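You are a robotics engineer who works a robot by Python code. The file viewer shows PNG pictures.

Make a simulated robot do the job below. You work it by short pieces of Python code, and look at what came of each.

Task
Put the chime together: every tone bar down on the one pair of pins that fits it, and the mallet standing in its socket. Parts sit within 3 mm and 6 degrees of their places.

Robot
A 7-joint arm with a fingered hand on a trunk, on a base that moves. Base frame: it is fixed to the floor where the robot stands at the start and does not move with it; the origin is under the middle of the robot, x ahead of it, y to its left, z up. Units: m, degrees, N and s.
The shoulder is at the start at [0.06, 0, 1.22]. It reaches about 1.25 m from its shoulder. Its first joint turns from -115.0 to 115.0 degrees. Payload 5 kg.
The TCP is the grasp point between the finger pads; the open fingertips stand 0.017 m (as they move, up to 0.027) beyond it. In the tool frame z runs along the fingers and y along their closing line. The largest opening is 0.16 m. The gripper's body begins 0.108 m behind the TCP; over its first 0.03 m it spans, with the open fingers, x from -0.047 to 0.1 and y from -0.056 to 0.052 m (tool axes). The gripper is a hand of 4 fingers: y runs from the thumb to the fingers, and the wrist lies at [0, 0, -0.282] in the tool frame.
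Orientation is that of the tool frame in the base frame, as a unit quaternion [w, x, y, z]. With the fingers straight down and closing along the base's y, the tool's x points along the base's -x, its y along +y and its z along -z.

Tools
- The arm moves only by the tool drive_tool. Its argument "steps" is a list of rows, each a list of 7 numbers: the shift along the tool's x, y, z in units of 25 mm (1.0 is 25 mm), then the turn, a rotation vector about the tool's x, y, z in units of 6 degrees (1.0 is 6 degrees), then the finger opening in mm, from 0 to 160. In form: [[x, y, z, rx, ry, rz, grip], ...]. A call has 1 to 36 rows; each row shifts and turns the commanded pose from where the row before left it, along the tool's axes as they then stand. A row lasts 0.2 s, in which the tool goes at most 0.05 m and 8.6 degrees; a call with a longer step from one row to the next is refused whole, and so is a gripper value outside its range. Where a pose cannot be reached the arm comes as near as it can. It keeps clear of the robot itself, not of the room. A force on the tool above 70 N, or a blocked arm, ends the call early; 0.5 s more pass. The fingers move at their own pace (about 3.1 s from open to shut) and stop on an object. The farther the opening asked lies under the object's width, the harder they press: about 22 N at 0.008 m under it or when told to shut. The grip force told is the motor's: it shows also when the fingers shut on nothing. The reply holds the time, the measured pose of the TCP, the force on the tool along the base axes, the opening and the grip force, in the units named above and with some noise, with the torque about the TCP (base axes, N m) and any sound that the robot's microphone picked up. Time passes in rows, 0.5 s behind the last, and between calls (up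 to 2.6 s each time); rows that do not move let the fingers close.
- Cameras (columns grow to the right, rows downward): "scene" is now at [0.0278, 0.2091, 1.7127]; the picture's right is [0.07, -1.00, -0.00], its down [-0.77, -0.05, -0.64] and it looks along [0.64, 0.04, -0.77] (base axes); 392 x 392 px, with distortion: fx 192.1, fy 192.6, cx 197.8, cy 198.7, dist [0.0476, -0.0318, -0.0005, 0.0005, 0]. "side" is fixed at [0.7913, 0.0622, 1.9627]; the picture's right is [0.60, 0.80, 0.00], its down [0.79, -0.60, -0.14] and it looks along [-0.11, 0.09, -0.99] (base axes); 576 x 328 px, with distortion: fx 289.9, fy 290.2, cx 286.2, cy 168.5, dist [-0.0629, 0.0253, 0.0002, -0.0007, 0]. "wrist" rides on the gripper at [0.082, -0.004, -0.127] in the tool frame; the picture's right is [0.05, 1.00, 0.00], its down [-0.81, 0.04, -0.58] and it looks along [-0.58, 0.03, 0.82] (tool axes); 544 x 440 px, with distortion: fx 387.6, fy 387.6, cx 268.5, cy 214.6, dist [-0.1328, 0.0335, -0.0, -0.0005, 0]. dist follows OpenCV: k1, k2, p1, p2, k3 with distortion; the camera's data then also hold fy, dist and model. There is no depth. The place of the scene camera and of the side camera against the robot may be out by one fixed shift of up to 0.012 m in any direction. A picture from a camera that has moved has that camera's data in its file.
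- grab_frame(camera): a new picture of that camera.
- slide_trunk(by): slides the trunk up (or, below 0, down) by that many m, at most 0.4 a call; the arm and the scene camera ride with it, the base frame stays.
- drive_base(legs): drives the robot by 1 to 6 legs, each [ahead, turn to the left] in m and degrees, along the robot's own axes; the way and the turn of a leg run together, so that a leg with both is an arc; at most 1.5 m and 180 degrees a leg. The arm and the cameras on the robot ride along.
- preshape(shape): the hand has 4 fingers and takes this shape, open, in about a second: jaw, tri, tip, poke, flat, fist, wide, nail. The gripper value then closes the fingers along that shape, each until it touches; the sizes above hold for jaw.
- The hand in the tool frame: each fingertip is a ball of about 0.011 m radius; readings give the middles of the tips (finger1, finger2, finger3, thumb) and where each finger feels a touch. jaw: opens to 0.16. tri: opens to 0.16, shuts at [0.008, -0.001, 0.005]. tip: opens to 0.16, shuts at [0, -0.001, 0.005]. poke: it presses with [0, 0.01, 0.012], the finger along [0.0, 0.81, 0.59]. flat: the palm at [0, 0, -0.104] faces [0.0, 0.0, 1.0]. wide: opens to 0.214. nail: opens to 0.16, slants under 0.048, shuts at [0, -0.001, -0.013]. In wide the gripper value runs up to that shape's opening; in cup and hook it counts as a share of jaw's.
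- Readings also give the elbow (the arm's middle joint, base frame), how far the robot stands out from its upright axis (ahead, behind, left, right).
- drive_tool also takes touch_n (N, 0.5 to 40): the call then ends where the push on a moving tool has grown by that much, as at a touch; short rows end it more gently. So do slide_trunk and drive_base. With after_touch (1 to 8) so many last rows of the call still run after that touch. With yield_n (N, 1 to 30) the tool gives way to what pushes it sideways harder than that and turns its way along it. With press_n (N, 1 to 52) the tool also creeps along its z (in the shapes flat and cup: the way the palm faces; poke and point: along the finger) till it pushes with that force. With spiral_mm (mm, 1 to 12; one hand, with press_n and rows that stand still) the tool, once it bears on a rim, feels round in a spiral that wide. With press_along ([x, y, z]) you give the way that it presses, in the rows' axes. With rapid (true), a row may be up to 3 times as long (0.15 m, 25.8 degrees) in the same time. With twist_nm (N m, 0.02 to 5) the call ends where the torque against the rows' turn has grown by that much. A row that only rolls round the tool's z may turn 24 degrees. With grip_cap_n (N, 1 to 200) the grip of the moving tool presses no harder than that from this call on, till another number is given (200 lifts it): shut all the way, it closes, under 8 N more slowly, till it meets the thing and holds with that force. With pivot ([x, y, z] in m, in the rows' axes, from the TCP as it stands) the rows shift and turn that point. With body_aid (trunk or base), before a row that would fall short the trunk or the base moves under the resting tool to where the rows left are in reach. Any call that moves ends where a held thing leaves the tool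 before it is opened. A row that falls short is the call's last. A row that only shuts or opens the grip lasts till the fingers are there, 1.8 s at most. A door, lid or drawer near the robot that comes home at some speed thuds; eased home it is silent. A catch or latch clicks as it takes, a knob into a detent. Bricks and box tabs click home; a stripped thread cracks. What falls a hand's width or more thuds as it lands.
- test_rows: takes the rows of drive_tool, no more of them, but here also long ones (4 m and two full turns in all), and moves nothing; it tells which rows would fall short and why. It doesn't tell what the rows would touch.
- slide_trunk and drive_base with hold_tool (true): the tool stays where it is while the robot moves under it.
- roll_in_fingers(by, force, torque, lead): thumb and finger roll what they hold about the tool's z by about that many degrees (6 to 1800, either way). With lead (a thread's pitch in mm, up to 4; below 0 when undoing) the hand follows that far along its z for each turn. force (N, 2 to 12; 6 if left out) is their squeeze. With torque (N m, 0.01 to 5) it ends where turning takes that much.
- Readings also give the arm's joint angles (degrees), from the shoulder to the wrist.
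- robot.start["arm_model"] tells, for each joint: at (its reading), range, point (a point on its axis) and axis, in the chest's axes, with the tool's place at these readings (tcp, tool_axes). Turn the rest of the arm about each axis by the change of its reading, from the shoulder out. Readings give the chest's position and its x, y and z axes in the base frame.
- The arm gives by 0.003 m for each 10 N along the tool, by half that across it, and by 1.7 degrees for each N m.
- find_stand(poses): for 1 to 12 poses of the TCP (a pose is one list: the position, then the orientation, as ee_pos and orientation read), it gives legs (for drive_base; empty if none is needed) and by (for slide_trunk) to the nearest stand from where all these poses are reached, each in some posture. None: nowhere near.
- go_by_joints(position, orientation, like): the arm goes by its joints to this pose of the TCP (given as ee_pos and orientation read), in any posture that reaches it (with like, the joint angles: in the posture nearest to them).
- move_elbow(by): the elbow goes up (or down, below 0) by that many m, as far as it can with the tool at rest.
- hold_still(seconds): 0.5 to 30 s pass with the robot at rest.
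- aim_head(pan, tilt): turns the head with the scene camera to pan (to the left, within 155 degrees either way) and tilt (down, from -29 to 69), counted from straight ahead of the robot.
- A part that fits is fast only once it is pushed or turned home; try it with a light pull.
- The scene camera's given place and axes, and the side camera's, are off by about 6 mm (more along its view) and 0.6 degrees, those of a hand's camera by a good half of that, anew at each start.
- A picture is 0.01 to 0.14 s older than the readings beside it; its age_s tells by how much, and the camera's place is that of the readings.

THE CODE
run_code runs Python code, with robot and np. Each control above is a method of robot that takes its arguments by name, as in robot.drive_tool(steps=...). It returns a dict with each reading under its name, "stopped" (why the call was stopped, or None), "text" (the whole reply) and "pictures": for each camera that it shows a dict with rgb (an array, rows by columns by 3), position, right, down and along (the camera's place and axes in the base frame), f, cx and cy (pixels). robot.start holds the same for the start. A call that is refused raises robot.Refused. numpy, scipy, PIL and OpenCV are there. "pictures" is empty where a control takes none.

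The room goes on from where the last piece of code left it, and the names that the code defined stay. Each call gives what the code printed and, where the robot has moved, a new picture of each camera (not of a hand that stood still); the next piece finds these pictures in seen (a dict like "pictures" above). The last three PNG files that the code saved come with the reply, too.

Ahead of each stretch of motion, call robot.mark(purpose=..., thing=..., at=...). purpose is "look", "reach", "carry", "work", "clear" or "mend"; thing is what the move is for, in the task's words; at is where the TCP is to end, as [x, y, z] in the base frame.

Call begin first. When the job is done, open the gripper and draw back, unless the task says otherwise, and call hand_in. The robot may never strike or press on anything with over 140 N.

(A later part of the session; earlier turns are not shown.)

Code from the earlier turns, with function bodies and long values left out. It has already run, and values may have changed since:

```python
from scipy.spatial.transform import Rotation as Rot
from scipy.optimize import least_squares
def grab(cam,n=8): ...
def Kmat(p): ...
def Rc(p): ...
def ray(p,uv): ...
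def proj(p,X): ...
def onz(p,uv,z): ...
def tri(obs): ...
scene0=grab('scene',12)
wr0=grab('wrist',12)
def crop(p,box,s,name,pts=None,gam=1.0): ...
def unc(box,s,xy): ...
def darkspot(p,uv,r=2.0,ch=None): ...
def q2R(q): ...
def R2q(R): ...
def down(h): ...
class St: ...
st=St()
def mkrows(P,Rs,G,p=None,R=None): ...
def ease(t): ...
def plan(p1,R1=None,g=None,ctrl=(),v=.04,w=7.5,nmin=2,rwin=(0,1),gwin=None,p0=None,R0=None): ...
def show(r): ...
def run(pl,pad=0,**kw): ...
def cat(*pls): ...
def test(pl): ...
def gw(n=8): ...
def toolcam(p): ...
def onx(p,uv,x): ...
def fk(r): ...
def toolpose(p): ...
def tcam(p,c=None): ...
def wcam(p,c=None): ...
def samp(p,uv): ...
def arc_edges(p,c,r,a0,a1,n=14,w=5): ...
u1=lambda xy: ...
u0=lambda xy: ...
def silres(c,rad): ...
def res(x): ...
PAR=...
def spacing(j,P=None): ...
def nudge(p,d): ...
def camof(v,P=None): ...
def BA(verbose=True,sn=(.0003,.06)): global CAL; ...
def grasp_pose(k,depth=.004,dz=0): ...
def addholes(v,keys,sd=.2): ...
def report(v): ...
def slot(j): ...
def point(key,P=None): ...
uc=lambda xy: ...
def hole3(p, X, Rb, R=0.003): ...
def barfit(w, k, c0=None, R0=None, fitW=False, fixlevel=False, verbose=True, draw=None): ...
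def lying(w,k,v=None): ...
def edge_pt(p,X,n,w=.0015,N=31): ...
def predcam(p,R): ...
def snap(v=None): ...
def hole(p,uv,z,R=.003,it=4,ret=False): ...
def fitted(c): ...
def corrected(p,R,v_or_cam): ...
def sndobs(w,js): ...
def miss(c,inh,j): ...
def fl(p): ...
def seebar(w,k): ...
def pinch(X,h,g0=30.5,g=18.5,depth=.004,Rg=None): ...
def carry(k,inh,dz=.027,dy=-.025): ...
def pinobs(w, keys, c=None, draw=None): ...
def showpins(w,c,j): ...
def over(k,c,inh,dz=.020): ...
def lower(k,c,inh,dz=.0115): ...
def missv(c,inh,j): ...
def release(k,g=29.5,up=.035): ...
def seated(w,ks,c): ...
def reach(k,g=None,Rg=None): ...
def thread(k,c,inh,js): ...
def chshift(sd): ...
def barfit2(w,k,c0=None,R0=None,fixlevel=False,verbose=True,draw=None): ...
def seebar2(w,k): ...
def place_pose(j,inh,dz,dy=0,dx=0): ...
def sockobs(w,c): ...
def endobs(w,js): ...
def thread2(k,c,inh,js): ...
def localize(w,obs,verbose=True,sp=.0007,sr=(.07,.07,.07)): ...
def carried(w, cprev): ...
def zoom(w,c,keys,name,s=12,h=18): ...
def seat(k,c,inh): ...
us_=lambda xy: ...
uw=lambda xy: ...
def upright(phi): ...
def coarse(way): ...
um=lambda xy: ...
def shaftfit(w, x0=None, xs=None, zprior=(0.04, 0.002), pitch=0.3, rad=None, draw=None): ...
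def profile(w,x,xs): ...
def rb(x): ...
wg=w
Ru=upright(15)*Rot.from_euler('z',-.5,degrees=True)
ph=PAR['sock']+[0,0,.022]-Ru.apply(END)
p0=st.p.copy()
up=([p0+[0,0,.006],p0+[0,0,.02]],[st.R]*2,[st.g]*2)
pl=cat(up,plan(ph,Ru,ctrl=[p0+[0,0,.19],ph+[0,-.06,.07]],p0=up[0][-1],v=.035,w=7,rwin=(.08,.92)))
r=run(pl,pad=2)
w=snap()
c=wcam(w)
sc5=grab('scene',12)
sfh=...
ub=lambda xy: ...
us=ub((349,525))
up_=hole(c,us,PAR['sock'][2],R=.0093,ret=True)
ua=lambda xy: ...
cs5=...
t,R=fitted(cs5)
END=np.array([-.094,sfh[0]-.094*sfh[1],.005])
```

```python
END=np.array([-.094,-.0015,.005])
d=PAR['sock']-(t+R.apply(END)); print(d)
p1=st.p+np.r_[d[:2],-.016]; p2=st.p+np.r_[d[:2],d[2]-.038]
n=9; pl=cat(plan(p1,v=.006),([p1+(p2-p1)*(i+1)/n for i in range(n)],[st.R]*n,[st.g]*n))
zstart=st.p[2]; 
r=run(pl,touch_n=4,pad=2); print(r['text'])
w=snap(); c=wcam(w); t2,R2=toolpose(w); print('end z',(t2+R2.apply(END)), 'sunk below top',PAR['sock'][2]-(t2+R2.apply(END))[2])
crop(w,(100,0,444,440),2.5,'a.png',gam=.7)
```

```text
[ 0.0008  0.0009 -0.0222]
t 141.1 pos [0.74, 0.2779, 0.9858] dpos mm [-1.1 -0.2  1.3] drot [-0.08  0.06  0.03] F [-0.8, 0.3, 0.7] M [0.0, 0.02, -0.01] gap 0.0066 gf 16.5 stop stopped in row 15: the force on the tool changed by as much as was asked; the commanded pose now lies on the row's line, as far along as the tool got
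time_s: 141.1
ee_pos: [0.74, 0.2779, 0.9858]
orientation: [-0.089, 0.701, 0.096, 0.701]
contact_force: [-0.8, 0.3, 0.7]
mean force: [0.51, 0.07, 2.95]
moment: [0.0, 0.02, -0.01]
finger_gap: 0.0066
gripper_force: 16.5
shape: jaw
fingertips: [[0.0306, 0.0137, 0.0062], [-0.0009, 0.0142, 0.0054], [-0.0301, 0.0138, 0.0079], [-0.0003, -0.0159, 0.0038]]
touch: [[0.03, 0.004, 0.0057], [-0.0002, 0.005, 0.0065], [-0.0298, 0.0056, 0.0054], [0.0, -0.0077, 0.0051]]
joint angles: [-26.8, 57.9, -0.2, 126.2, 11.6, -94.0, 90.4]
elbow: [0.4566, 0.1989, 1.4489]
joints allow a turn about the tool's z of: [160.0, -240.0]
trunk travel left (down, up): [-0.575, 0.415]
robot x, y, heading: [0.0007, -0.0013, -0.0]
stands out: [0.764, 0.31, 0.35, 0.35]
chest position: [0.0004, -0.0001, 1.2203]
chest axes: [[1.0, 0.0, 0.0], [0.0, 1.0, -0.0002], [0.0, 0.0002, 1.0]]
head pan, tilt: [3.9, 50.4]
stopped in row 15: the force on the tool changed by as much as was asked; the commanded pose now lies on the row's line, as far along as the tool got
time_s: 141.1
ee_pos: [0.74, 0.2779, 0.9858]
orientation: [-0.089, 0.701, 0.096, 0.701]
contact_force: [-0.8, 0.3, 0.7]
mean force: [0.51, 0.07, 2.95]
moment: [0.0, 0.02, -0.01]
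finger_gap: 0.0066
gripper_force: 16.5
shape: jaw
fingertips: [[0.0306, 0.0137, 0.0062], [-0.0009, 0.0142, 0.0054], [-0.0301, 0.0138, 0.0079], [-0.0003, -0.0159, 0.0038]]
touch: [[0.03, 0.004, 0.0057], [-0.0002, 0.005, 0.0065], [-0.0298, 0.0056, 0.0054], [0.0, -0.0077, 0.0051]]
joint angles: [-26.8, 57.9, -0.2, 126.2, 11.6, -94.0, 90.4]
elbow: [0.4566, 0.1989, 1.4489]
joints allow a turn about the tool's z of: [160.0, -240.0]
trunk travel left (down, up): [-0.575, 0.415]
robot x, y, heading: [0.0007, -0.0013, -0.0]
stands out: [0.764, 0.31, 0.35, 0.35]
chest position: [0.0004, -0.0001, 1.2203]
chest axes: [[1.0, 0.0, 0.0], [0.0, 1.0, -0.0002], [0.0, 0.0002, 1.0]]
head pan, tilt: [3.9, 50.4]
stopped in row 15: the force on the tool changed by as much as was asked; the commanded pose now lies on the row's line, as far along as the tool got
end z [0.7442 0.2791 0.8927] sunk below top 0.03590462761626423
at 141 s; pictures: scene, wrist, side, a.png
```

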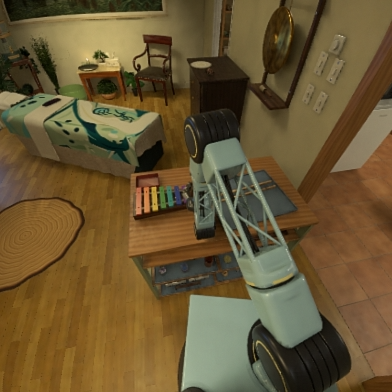

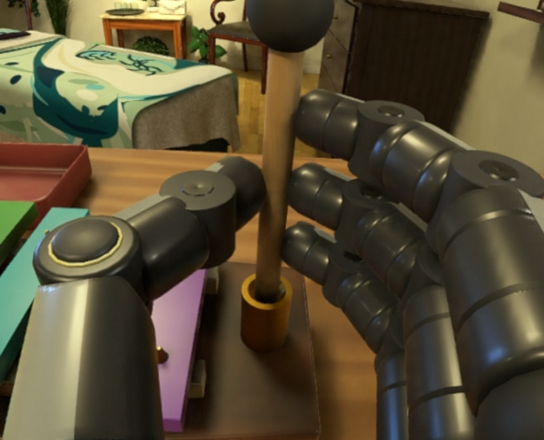

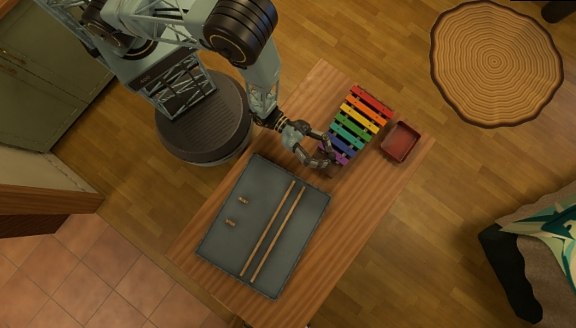

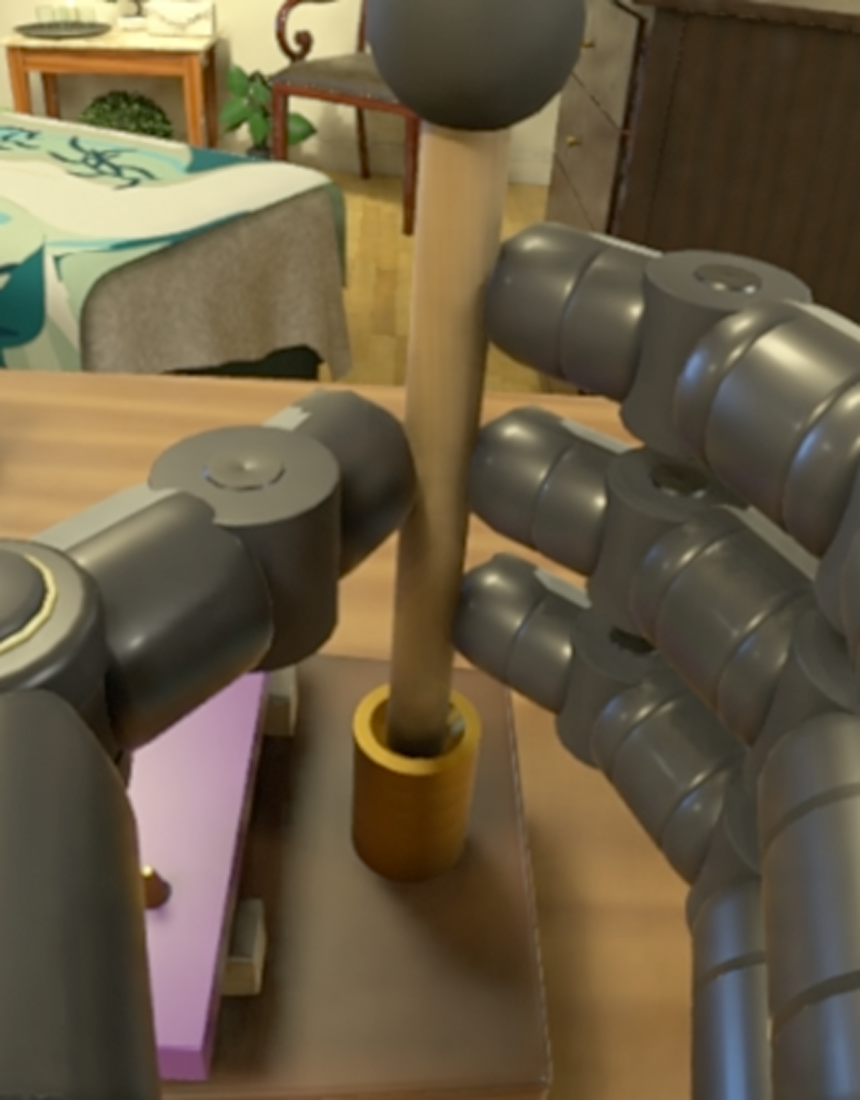

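```python
zt=st.R.apply([0,0,1]); p0=st.p.copy(); pe=p0-zt*.13+[0,0,.08]
robot.mark(purpose='clear',thing='mallet',at=fl(pe))
pl=cat(([p0],[st.R],[34]),plan(pe,g=90,ctrl=[p0-zt*.09],v=.025)); test(pl)
r=run(pl,pad=2); print(r['text'])
w=snap(); sd6=grab('side',16); sc6=grab('scene',16)
crop(w,(0,0,544,440),2,'a.png',gam=.8); crop(sd6,(295,75,405,190),9,'b.png',gam=.8); crop(sc6,(125,160,215,230),12,'c.png',gam=.8)
```

```text
every row is in reach
fingertips at the last pose, as now bent (base frame): [[0.623, 0.233, 1.096], [0.623, 0.232, 1.066], [0.625, 0.232, 1.036], [0.614, 0.26, 1.065]]
t 144.9 pos [0.6144, 0.2434, 1.0658] dpos mm [-0.  -0.8 -0.2] drot [-0.08 -0.01 -0.08] F [0.1, 0.2, -0.1] M [-0.02, -0.01, 0.02] gap 0.0894 gf 0.0 stop None
time_s: 144.9
ee_pos: [0.6144, 0.2434, 1.0658]
orientation: [-0.088, 0.701, 0.096, 0.701]
contact_force: [0.1, 0.2, -0.1]
mean force: [0.11, -0.63, 0.12]
moment: [-0.02, -0.01, 0.02]
finger_gap: 0.0894
gripper_force: 0.0
shape: jaw
fingertips: [[0.0298, 0.0547, 0.0071], [0.0001, 0.0557, 0.007], [-0.03, 0.0556, 0.0056], [0.0005, -0.0578, 0.004]]
joint angles: [-28.5, 48.0, 2.4, 146.1, 15.6, -103.9, 91.4]
elbow: [0.4111, 0.1923, 1.5236]
joints allow a turn about the tool's z of: [170.0, -280.0]
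trunk travel left (down, up): [-0.575, 0.415]
robot x, y, heading: [0.0007, -0.0013, -0.0]
stands out: [0.651, 0.31, 0.35, 0.35]
chest position: [0.0007, -0.0002, 1.2206]
chest axes: [[1.0, 0.0, -0.0003], [0.0, 1.0, -0.0001], [0.0003, 0.0001, 1.0]]
head pan, tilt: [3.9, 50.4]
at 145 s; pictures: scene, wrist, side, a.png, b.png, c.png
```

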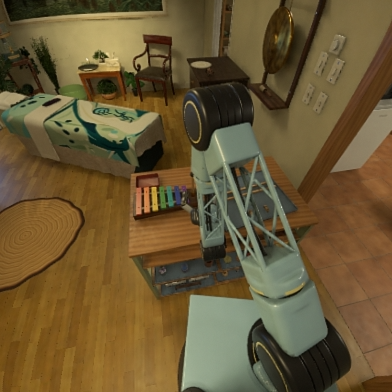

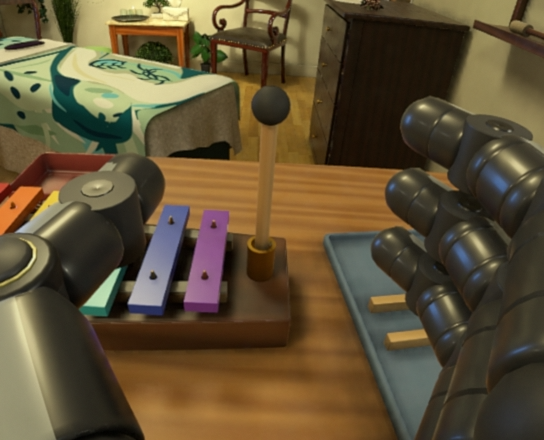

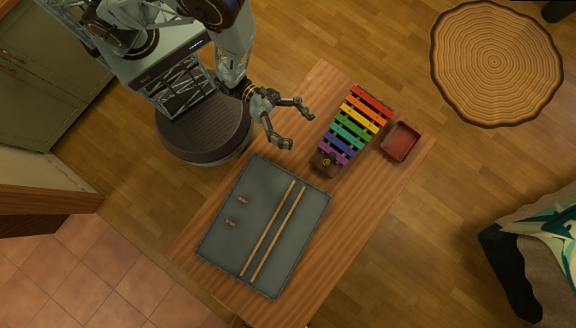

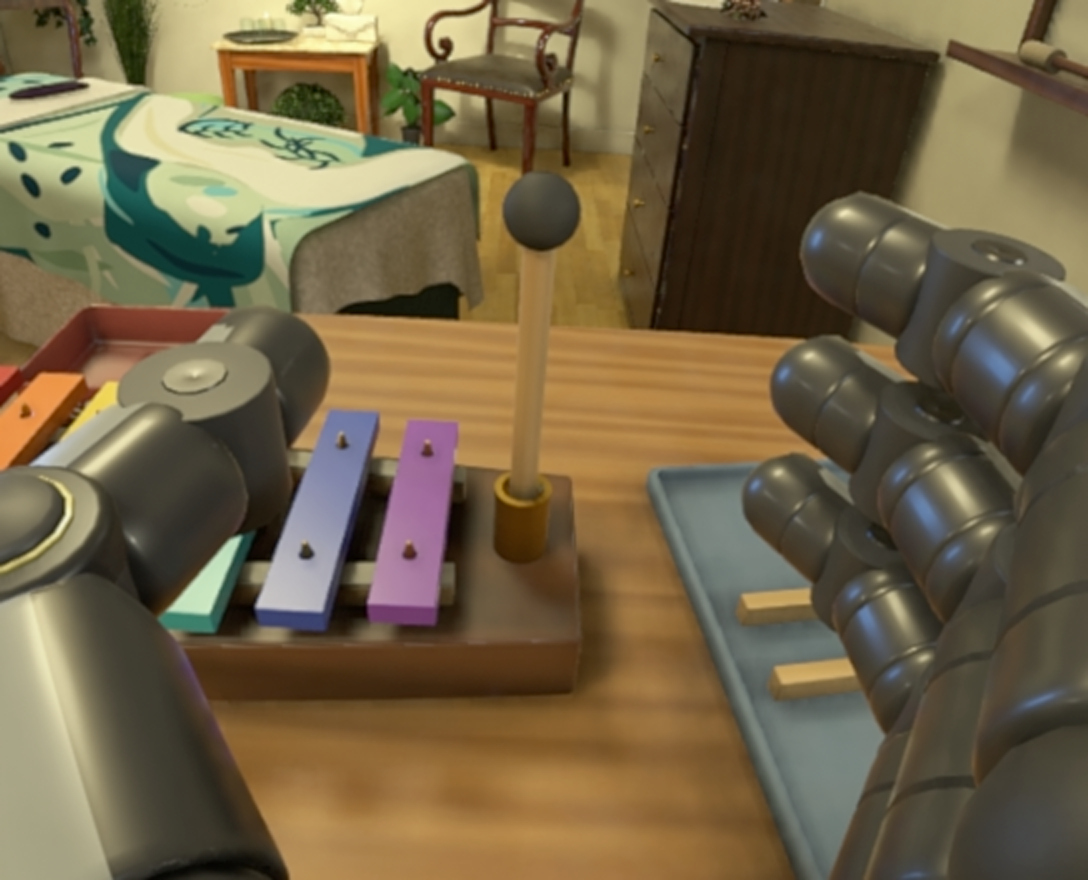

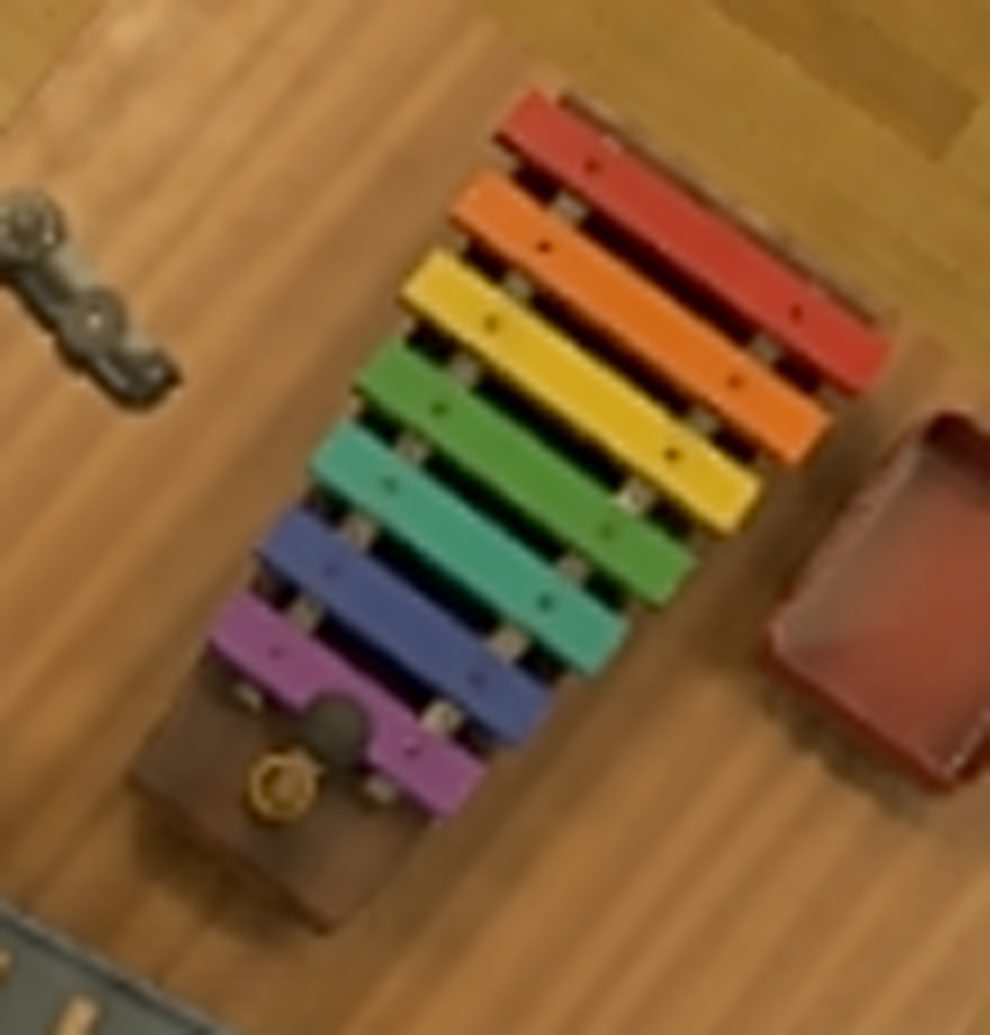

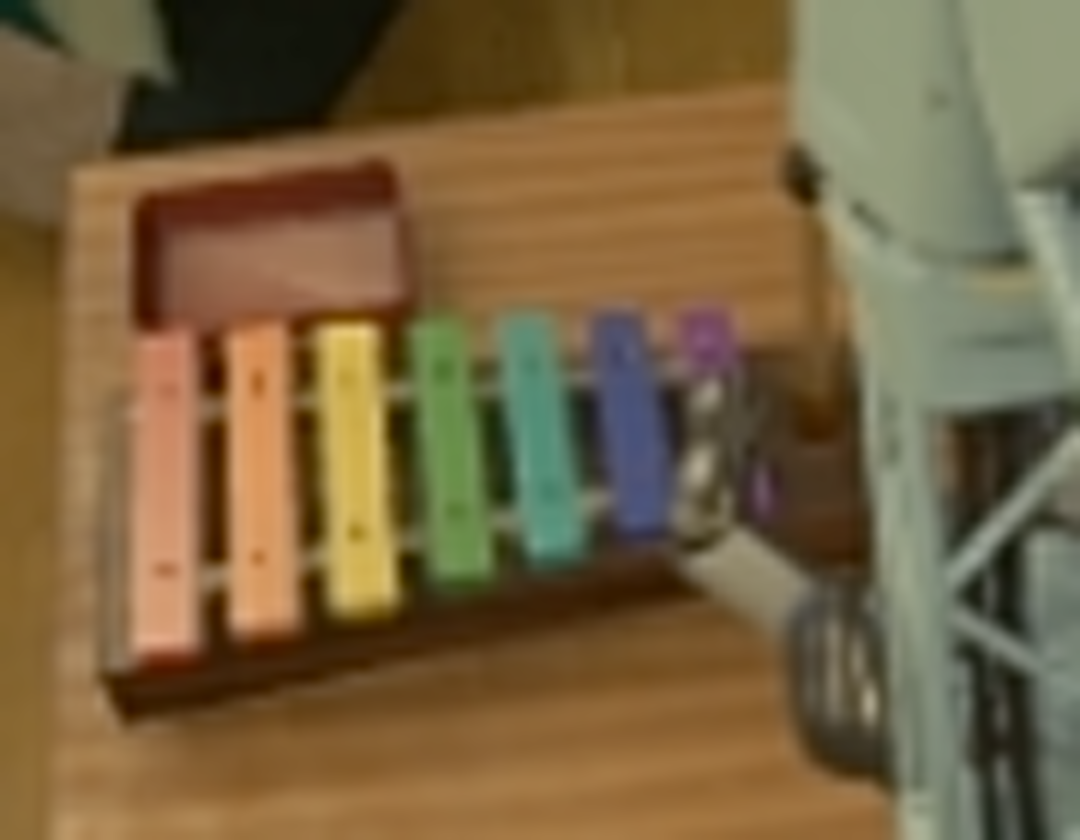

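```python
c=wcam(w); u2=lambda xy:unc((0,0),2,xy)
X,e=tri([(c,u2((541.5,211))),(camof('side'),unc((295,75),9,(336,724)))]); v=X-np.r_[PAR['sock'][:2],PAR['zs']]
print('ball',X,e,'tilt',np.degrees(np.arctan2(np.hypot(*v[:2]),v[2])),'length',np.linalg.norm(v))
pts=[]
for j in range(7):
    Rw=Rot.from_euler('z',PAR['ch'][2]); L=spacing(j)/.552
    pts+=[np.r_[slot(j)[:2],PAR['ch'][5]+.01]+Rw.apply([a*L/2,b*.013,0]) for a in(-1,1) for b in(-1,1)]
crop(sd6,(295,75,405,190),9,'b.png',gam=.8,pts=proj(camof('side'),pts))
crop(scene0,(205,235,290,290),12,'a.png',gam=.7); crop(wr0,(230,0,544,70),3.5,'c.png',gam=.7)
```

```text
ball [0.7451 0.2811 1.0549] [array([-2.22, -0.78]), array([-0.36,  0.37])] tilt 0.5819770933321842 length 0.16132983467604423
at 145 s; pictures: b.png, a.png, c.png
```

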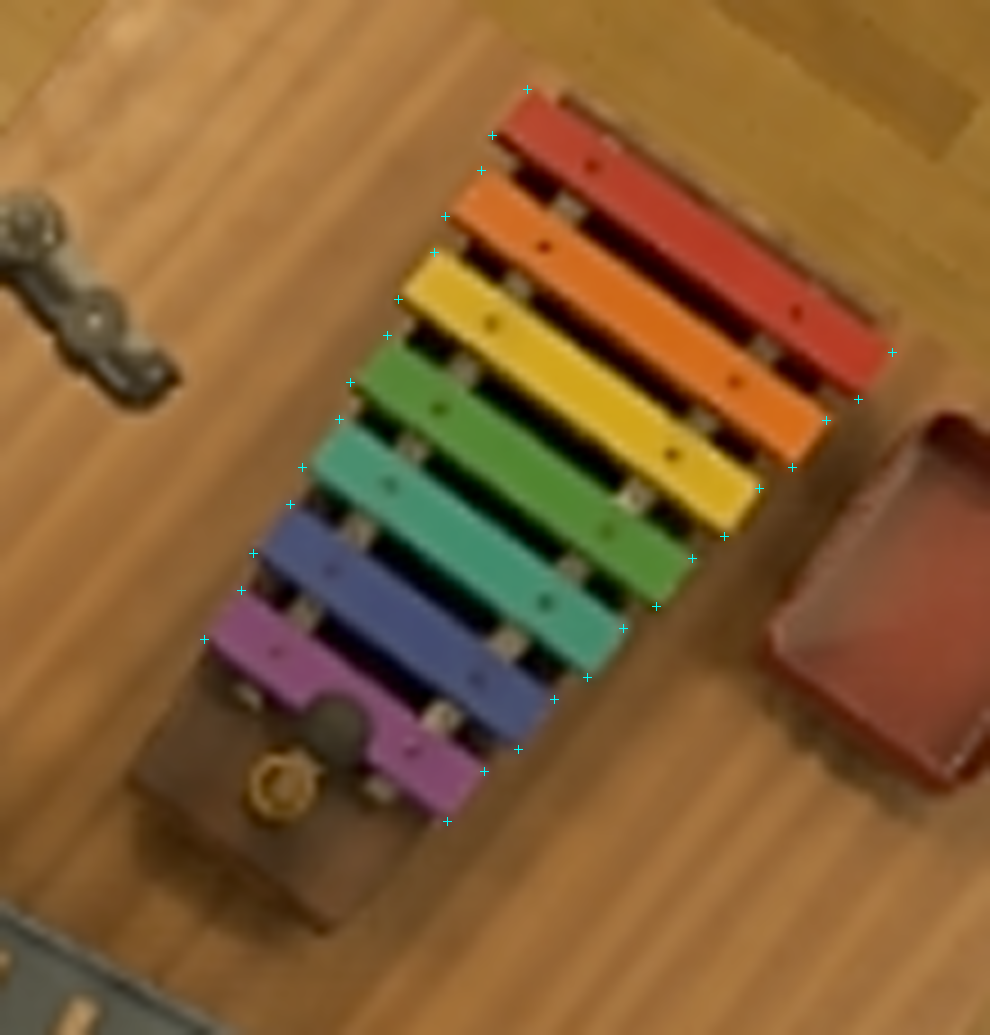

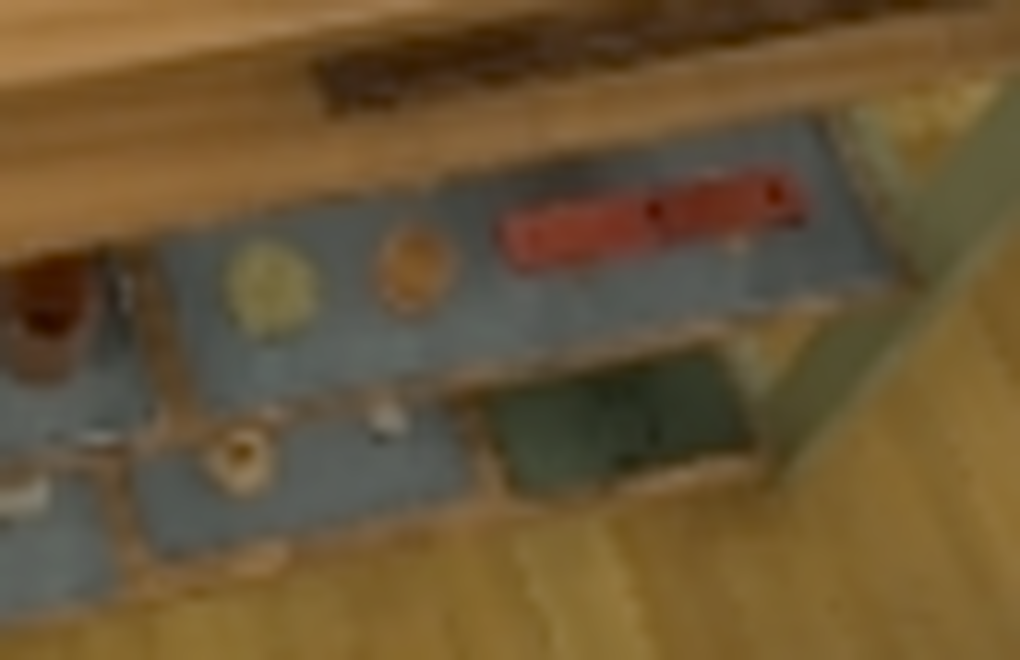

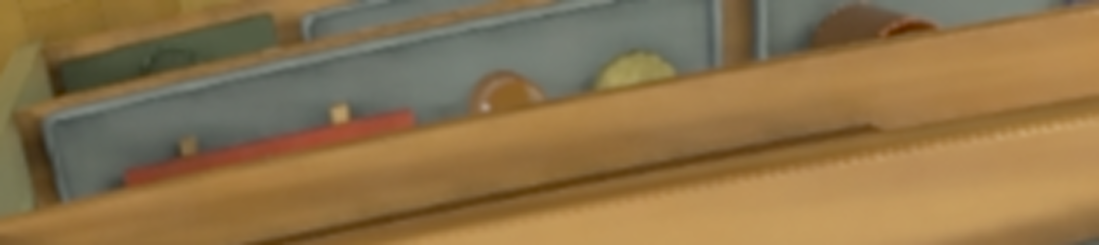

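Request:
hand_in()

```text
Handed in.
```

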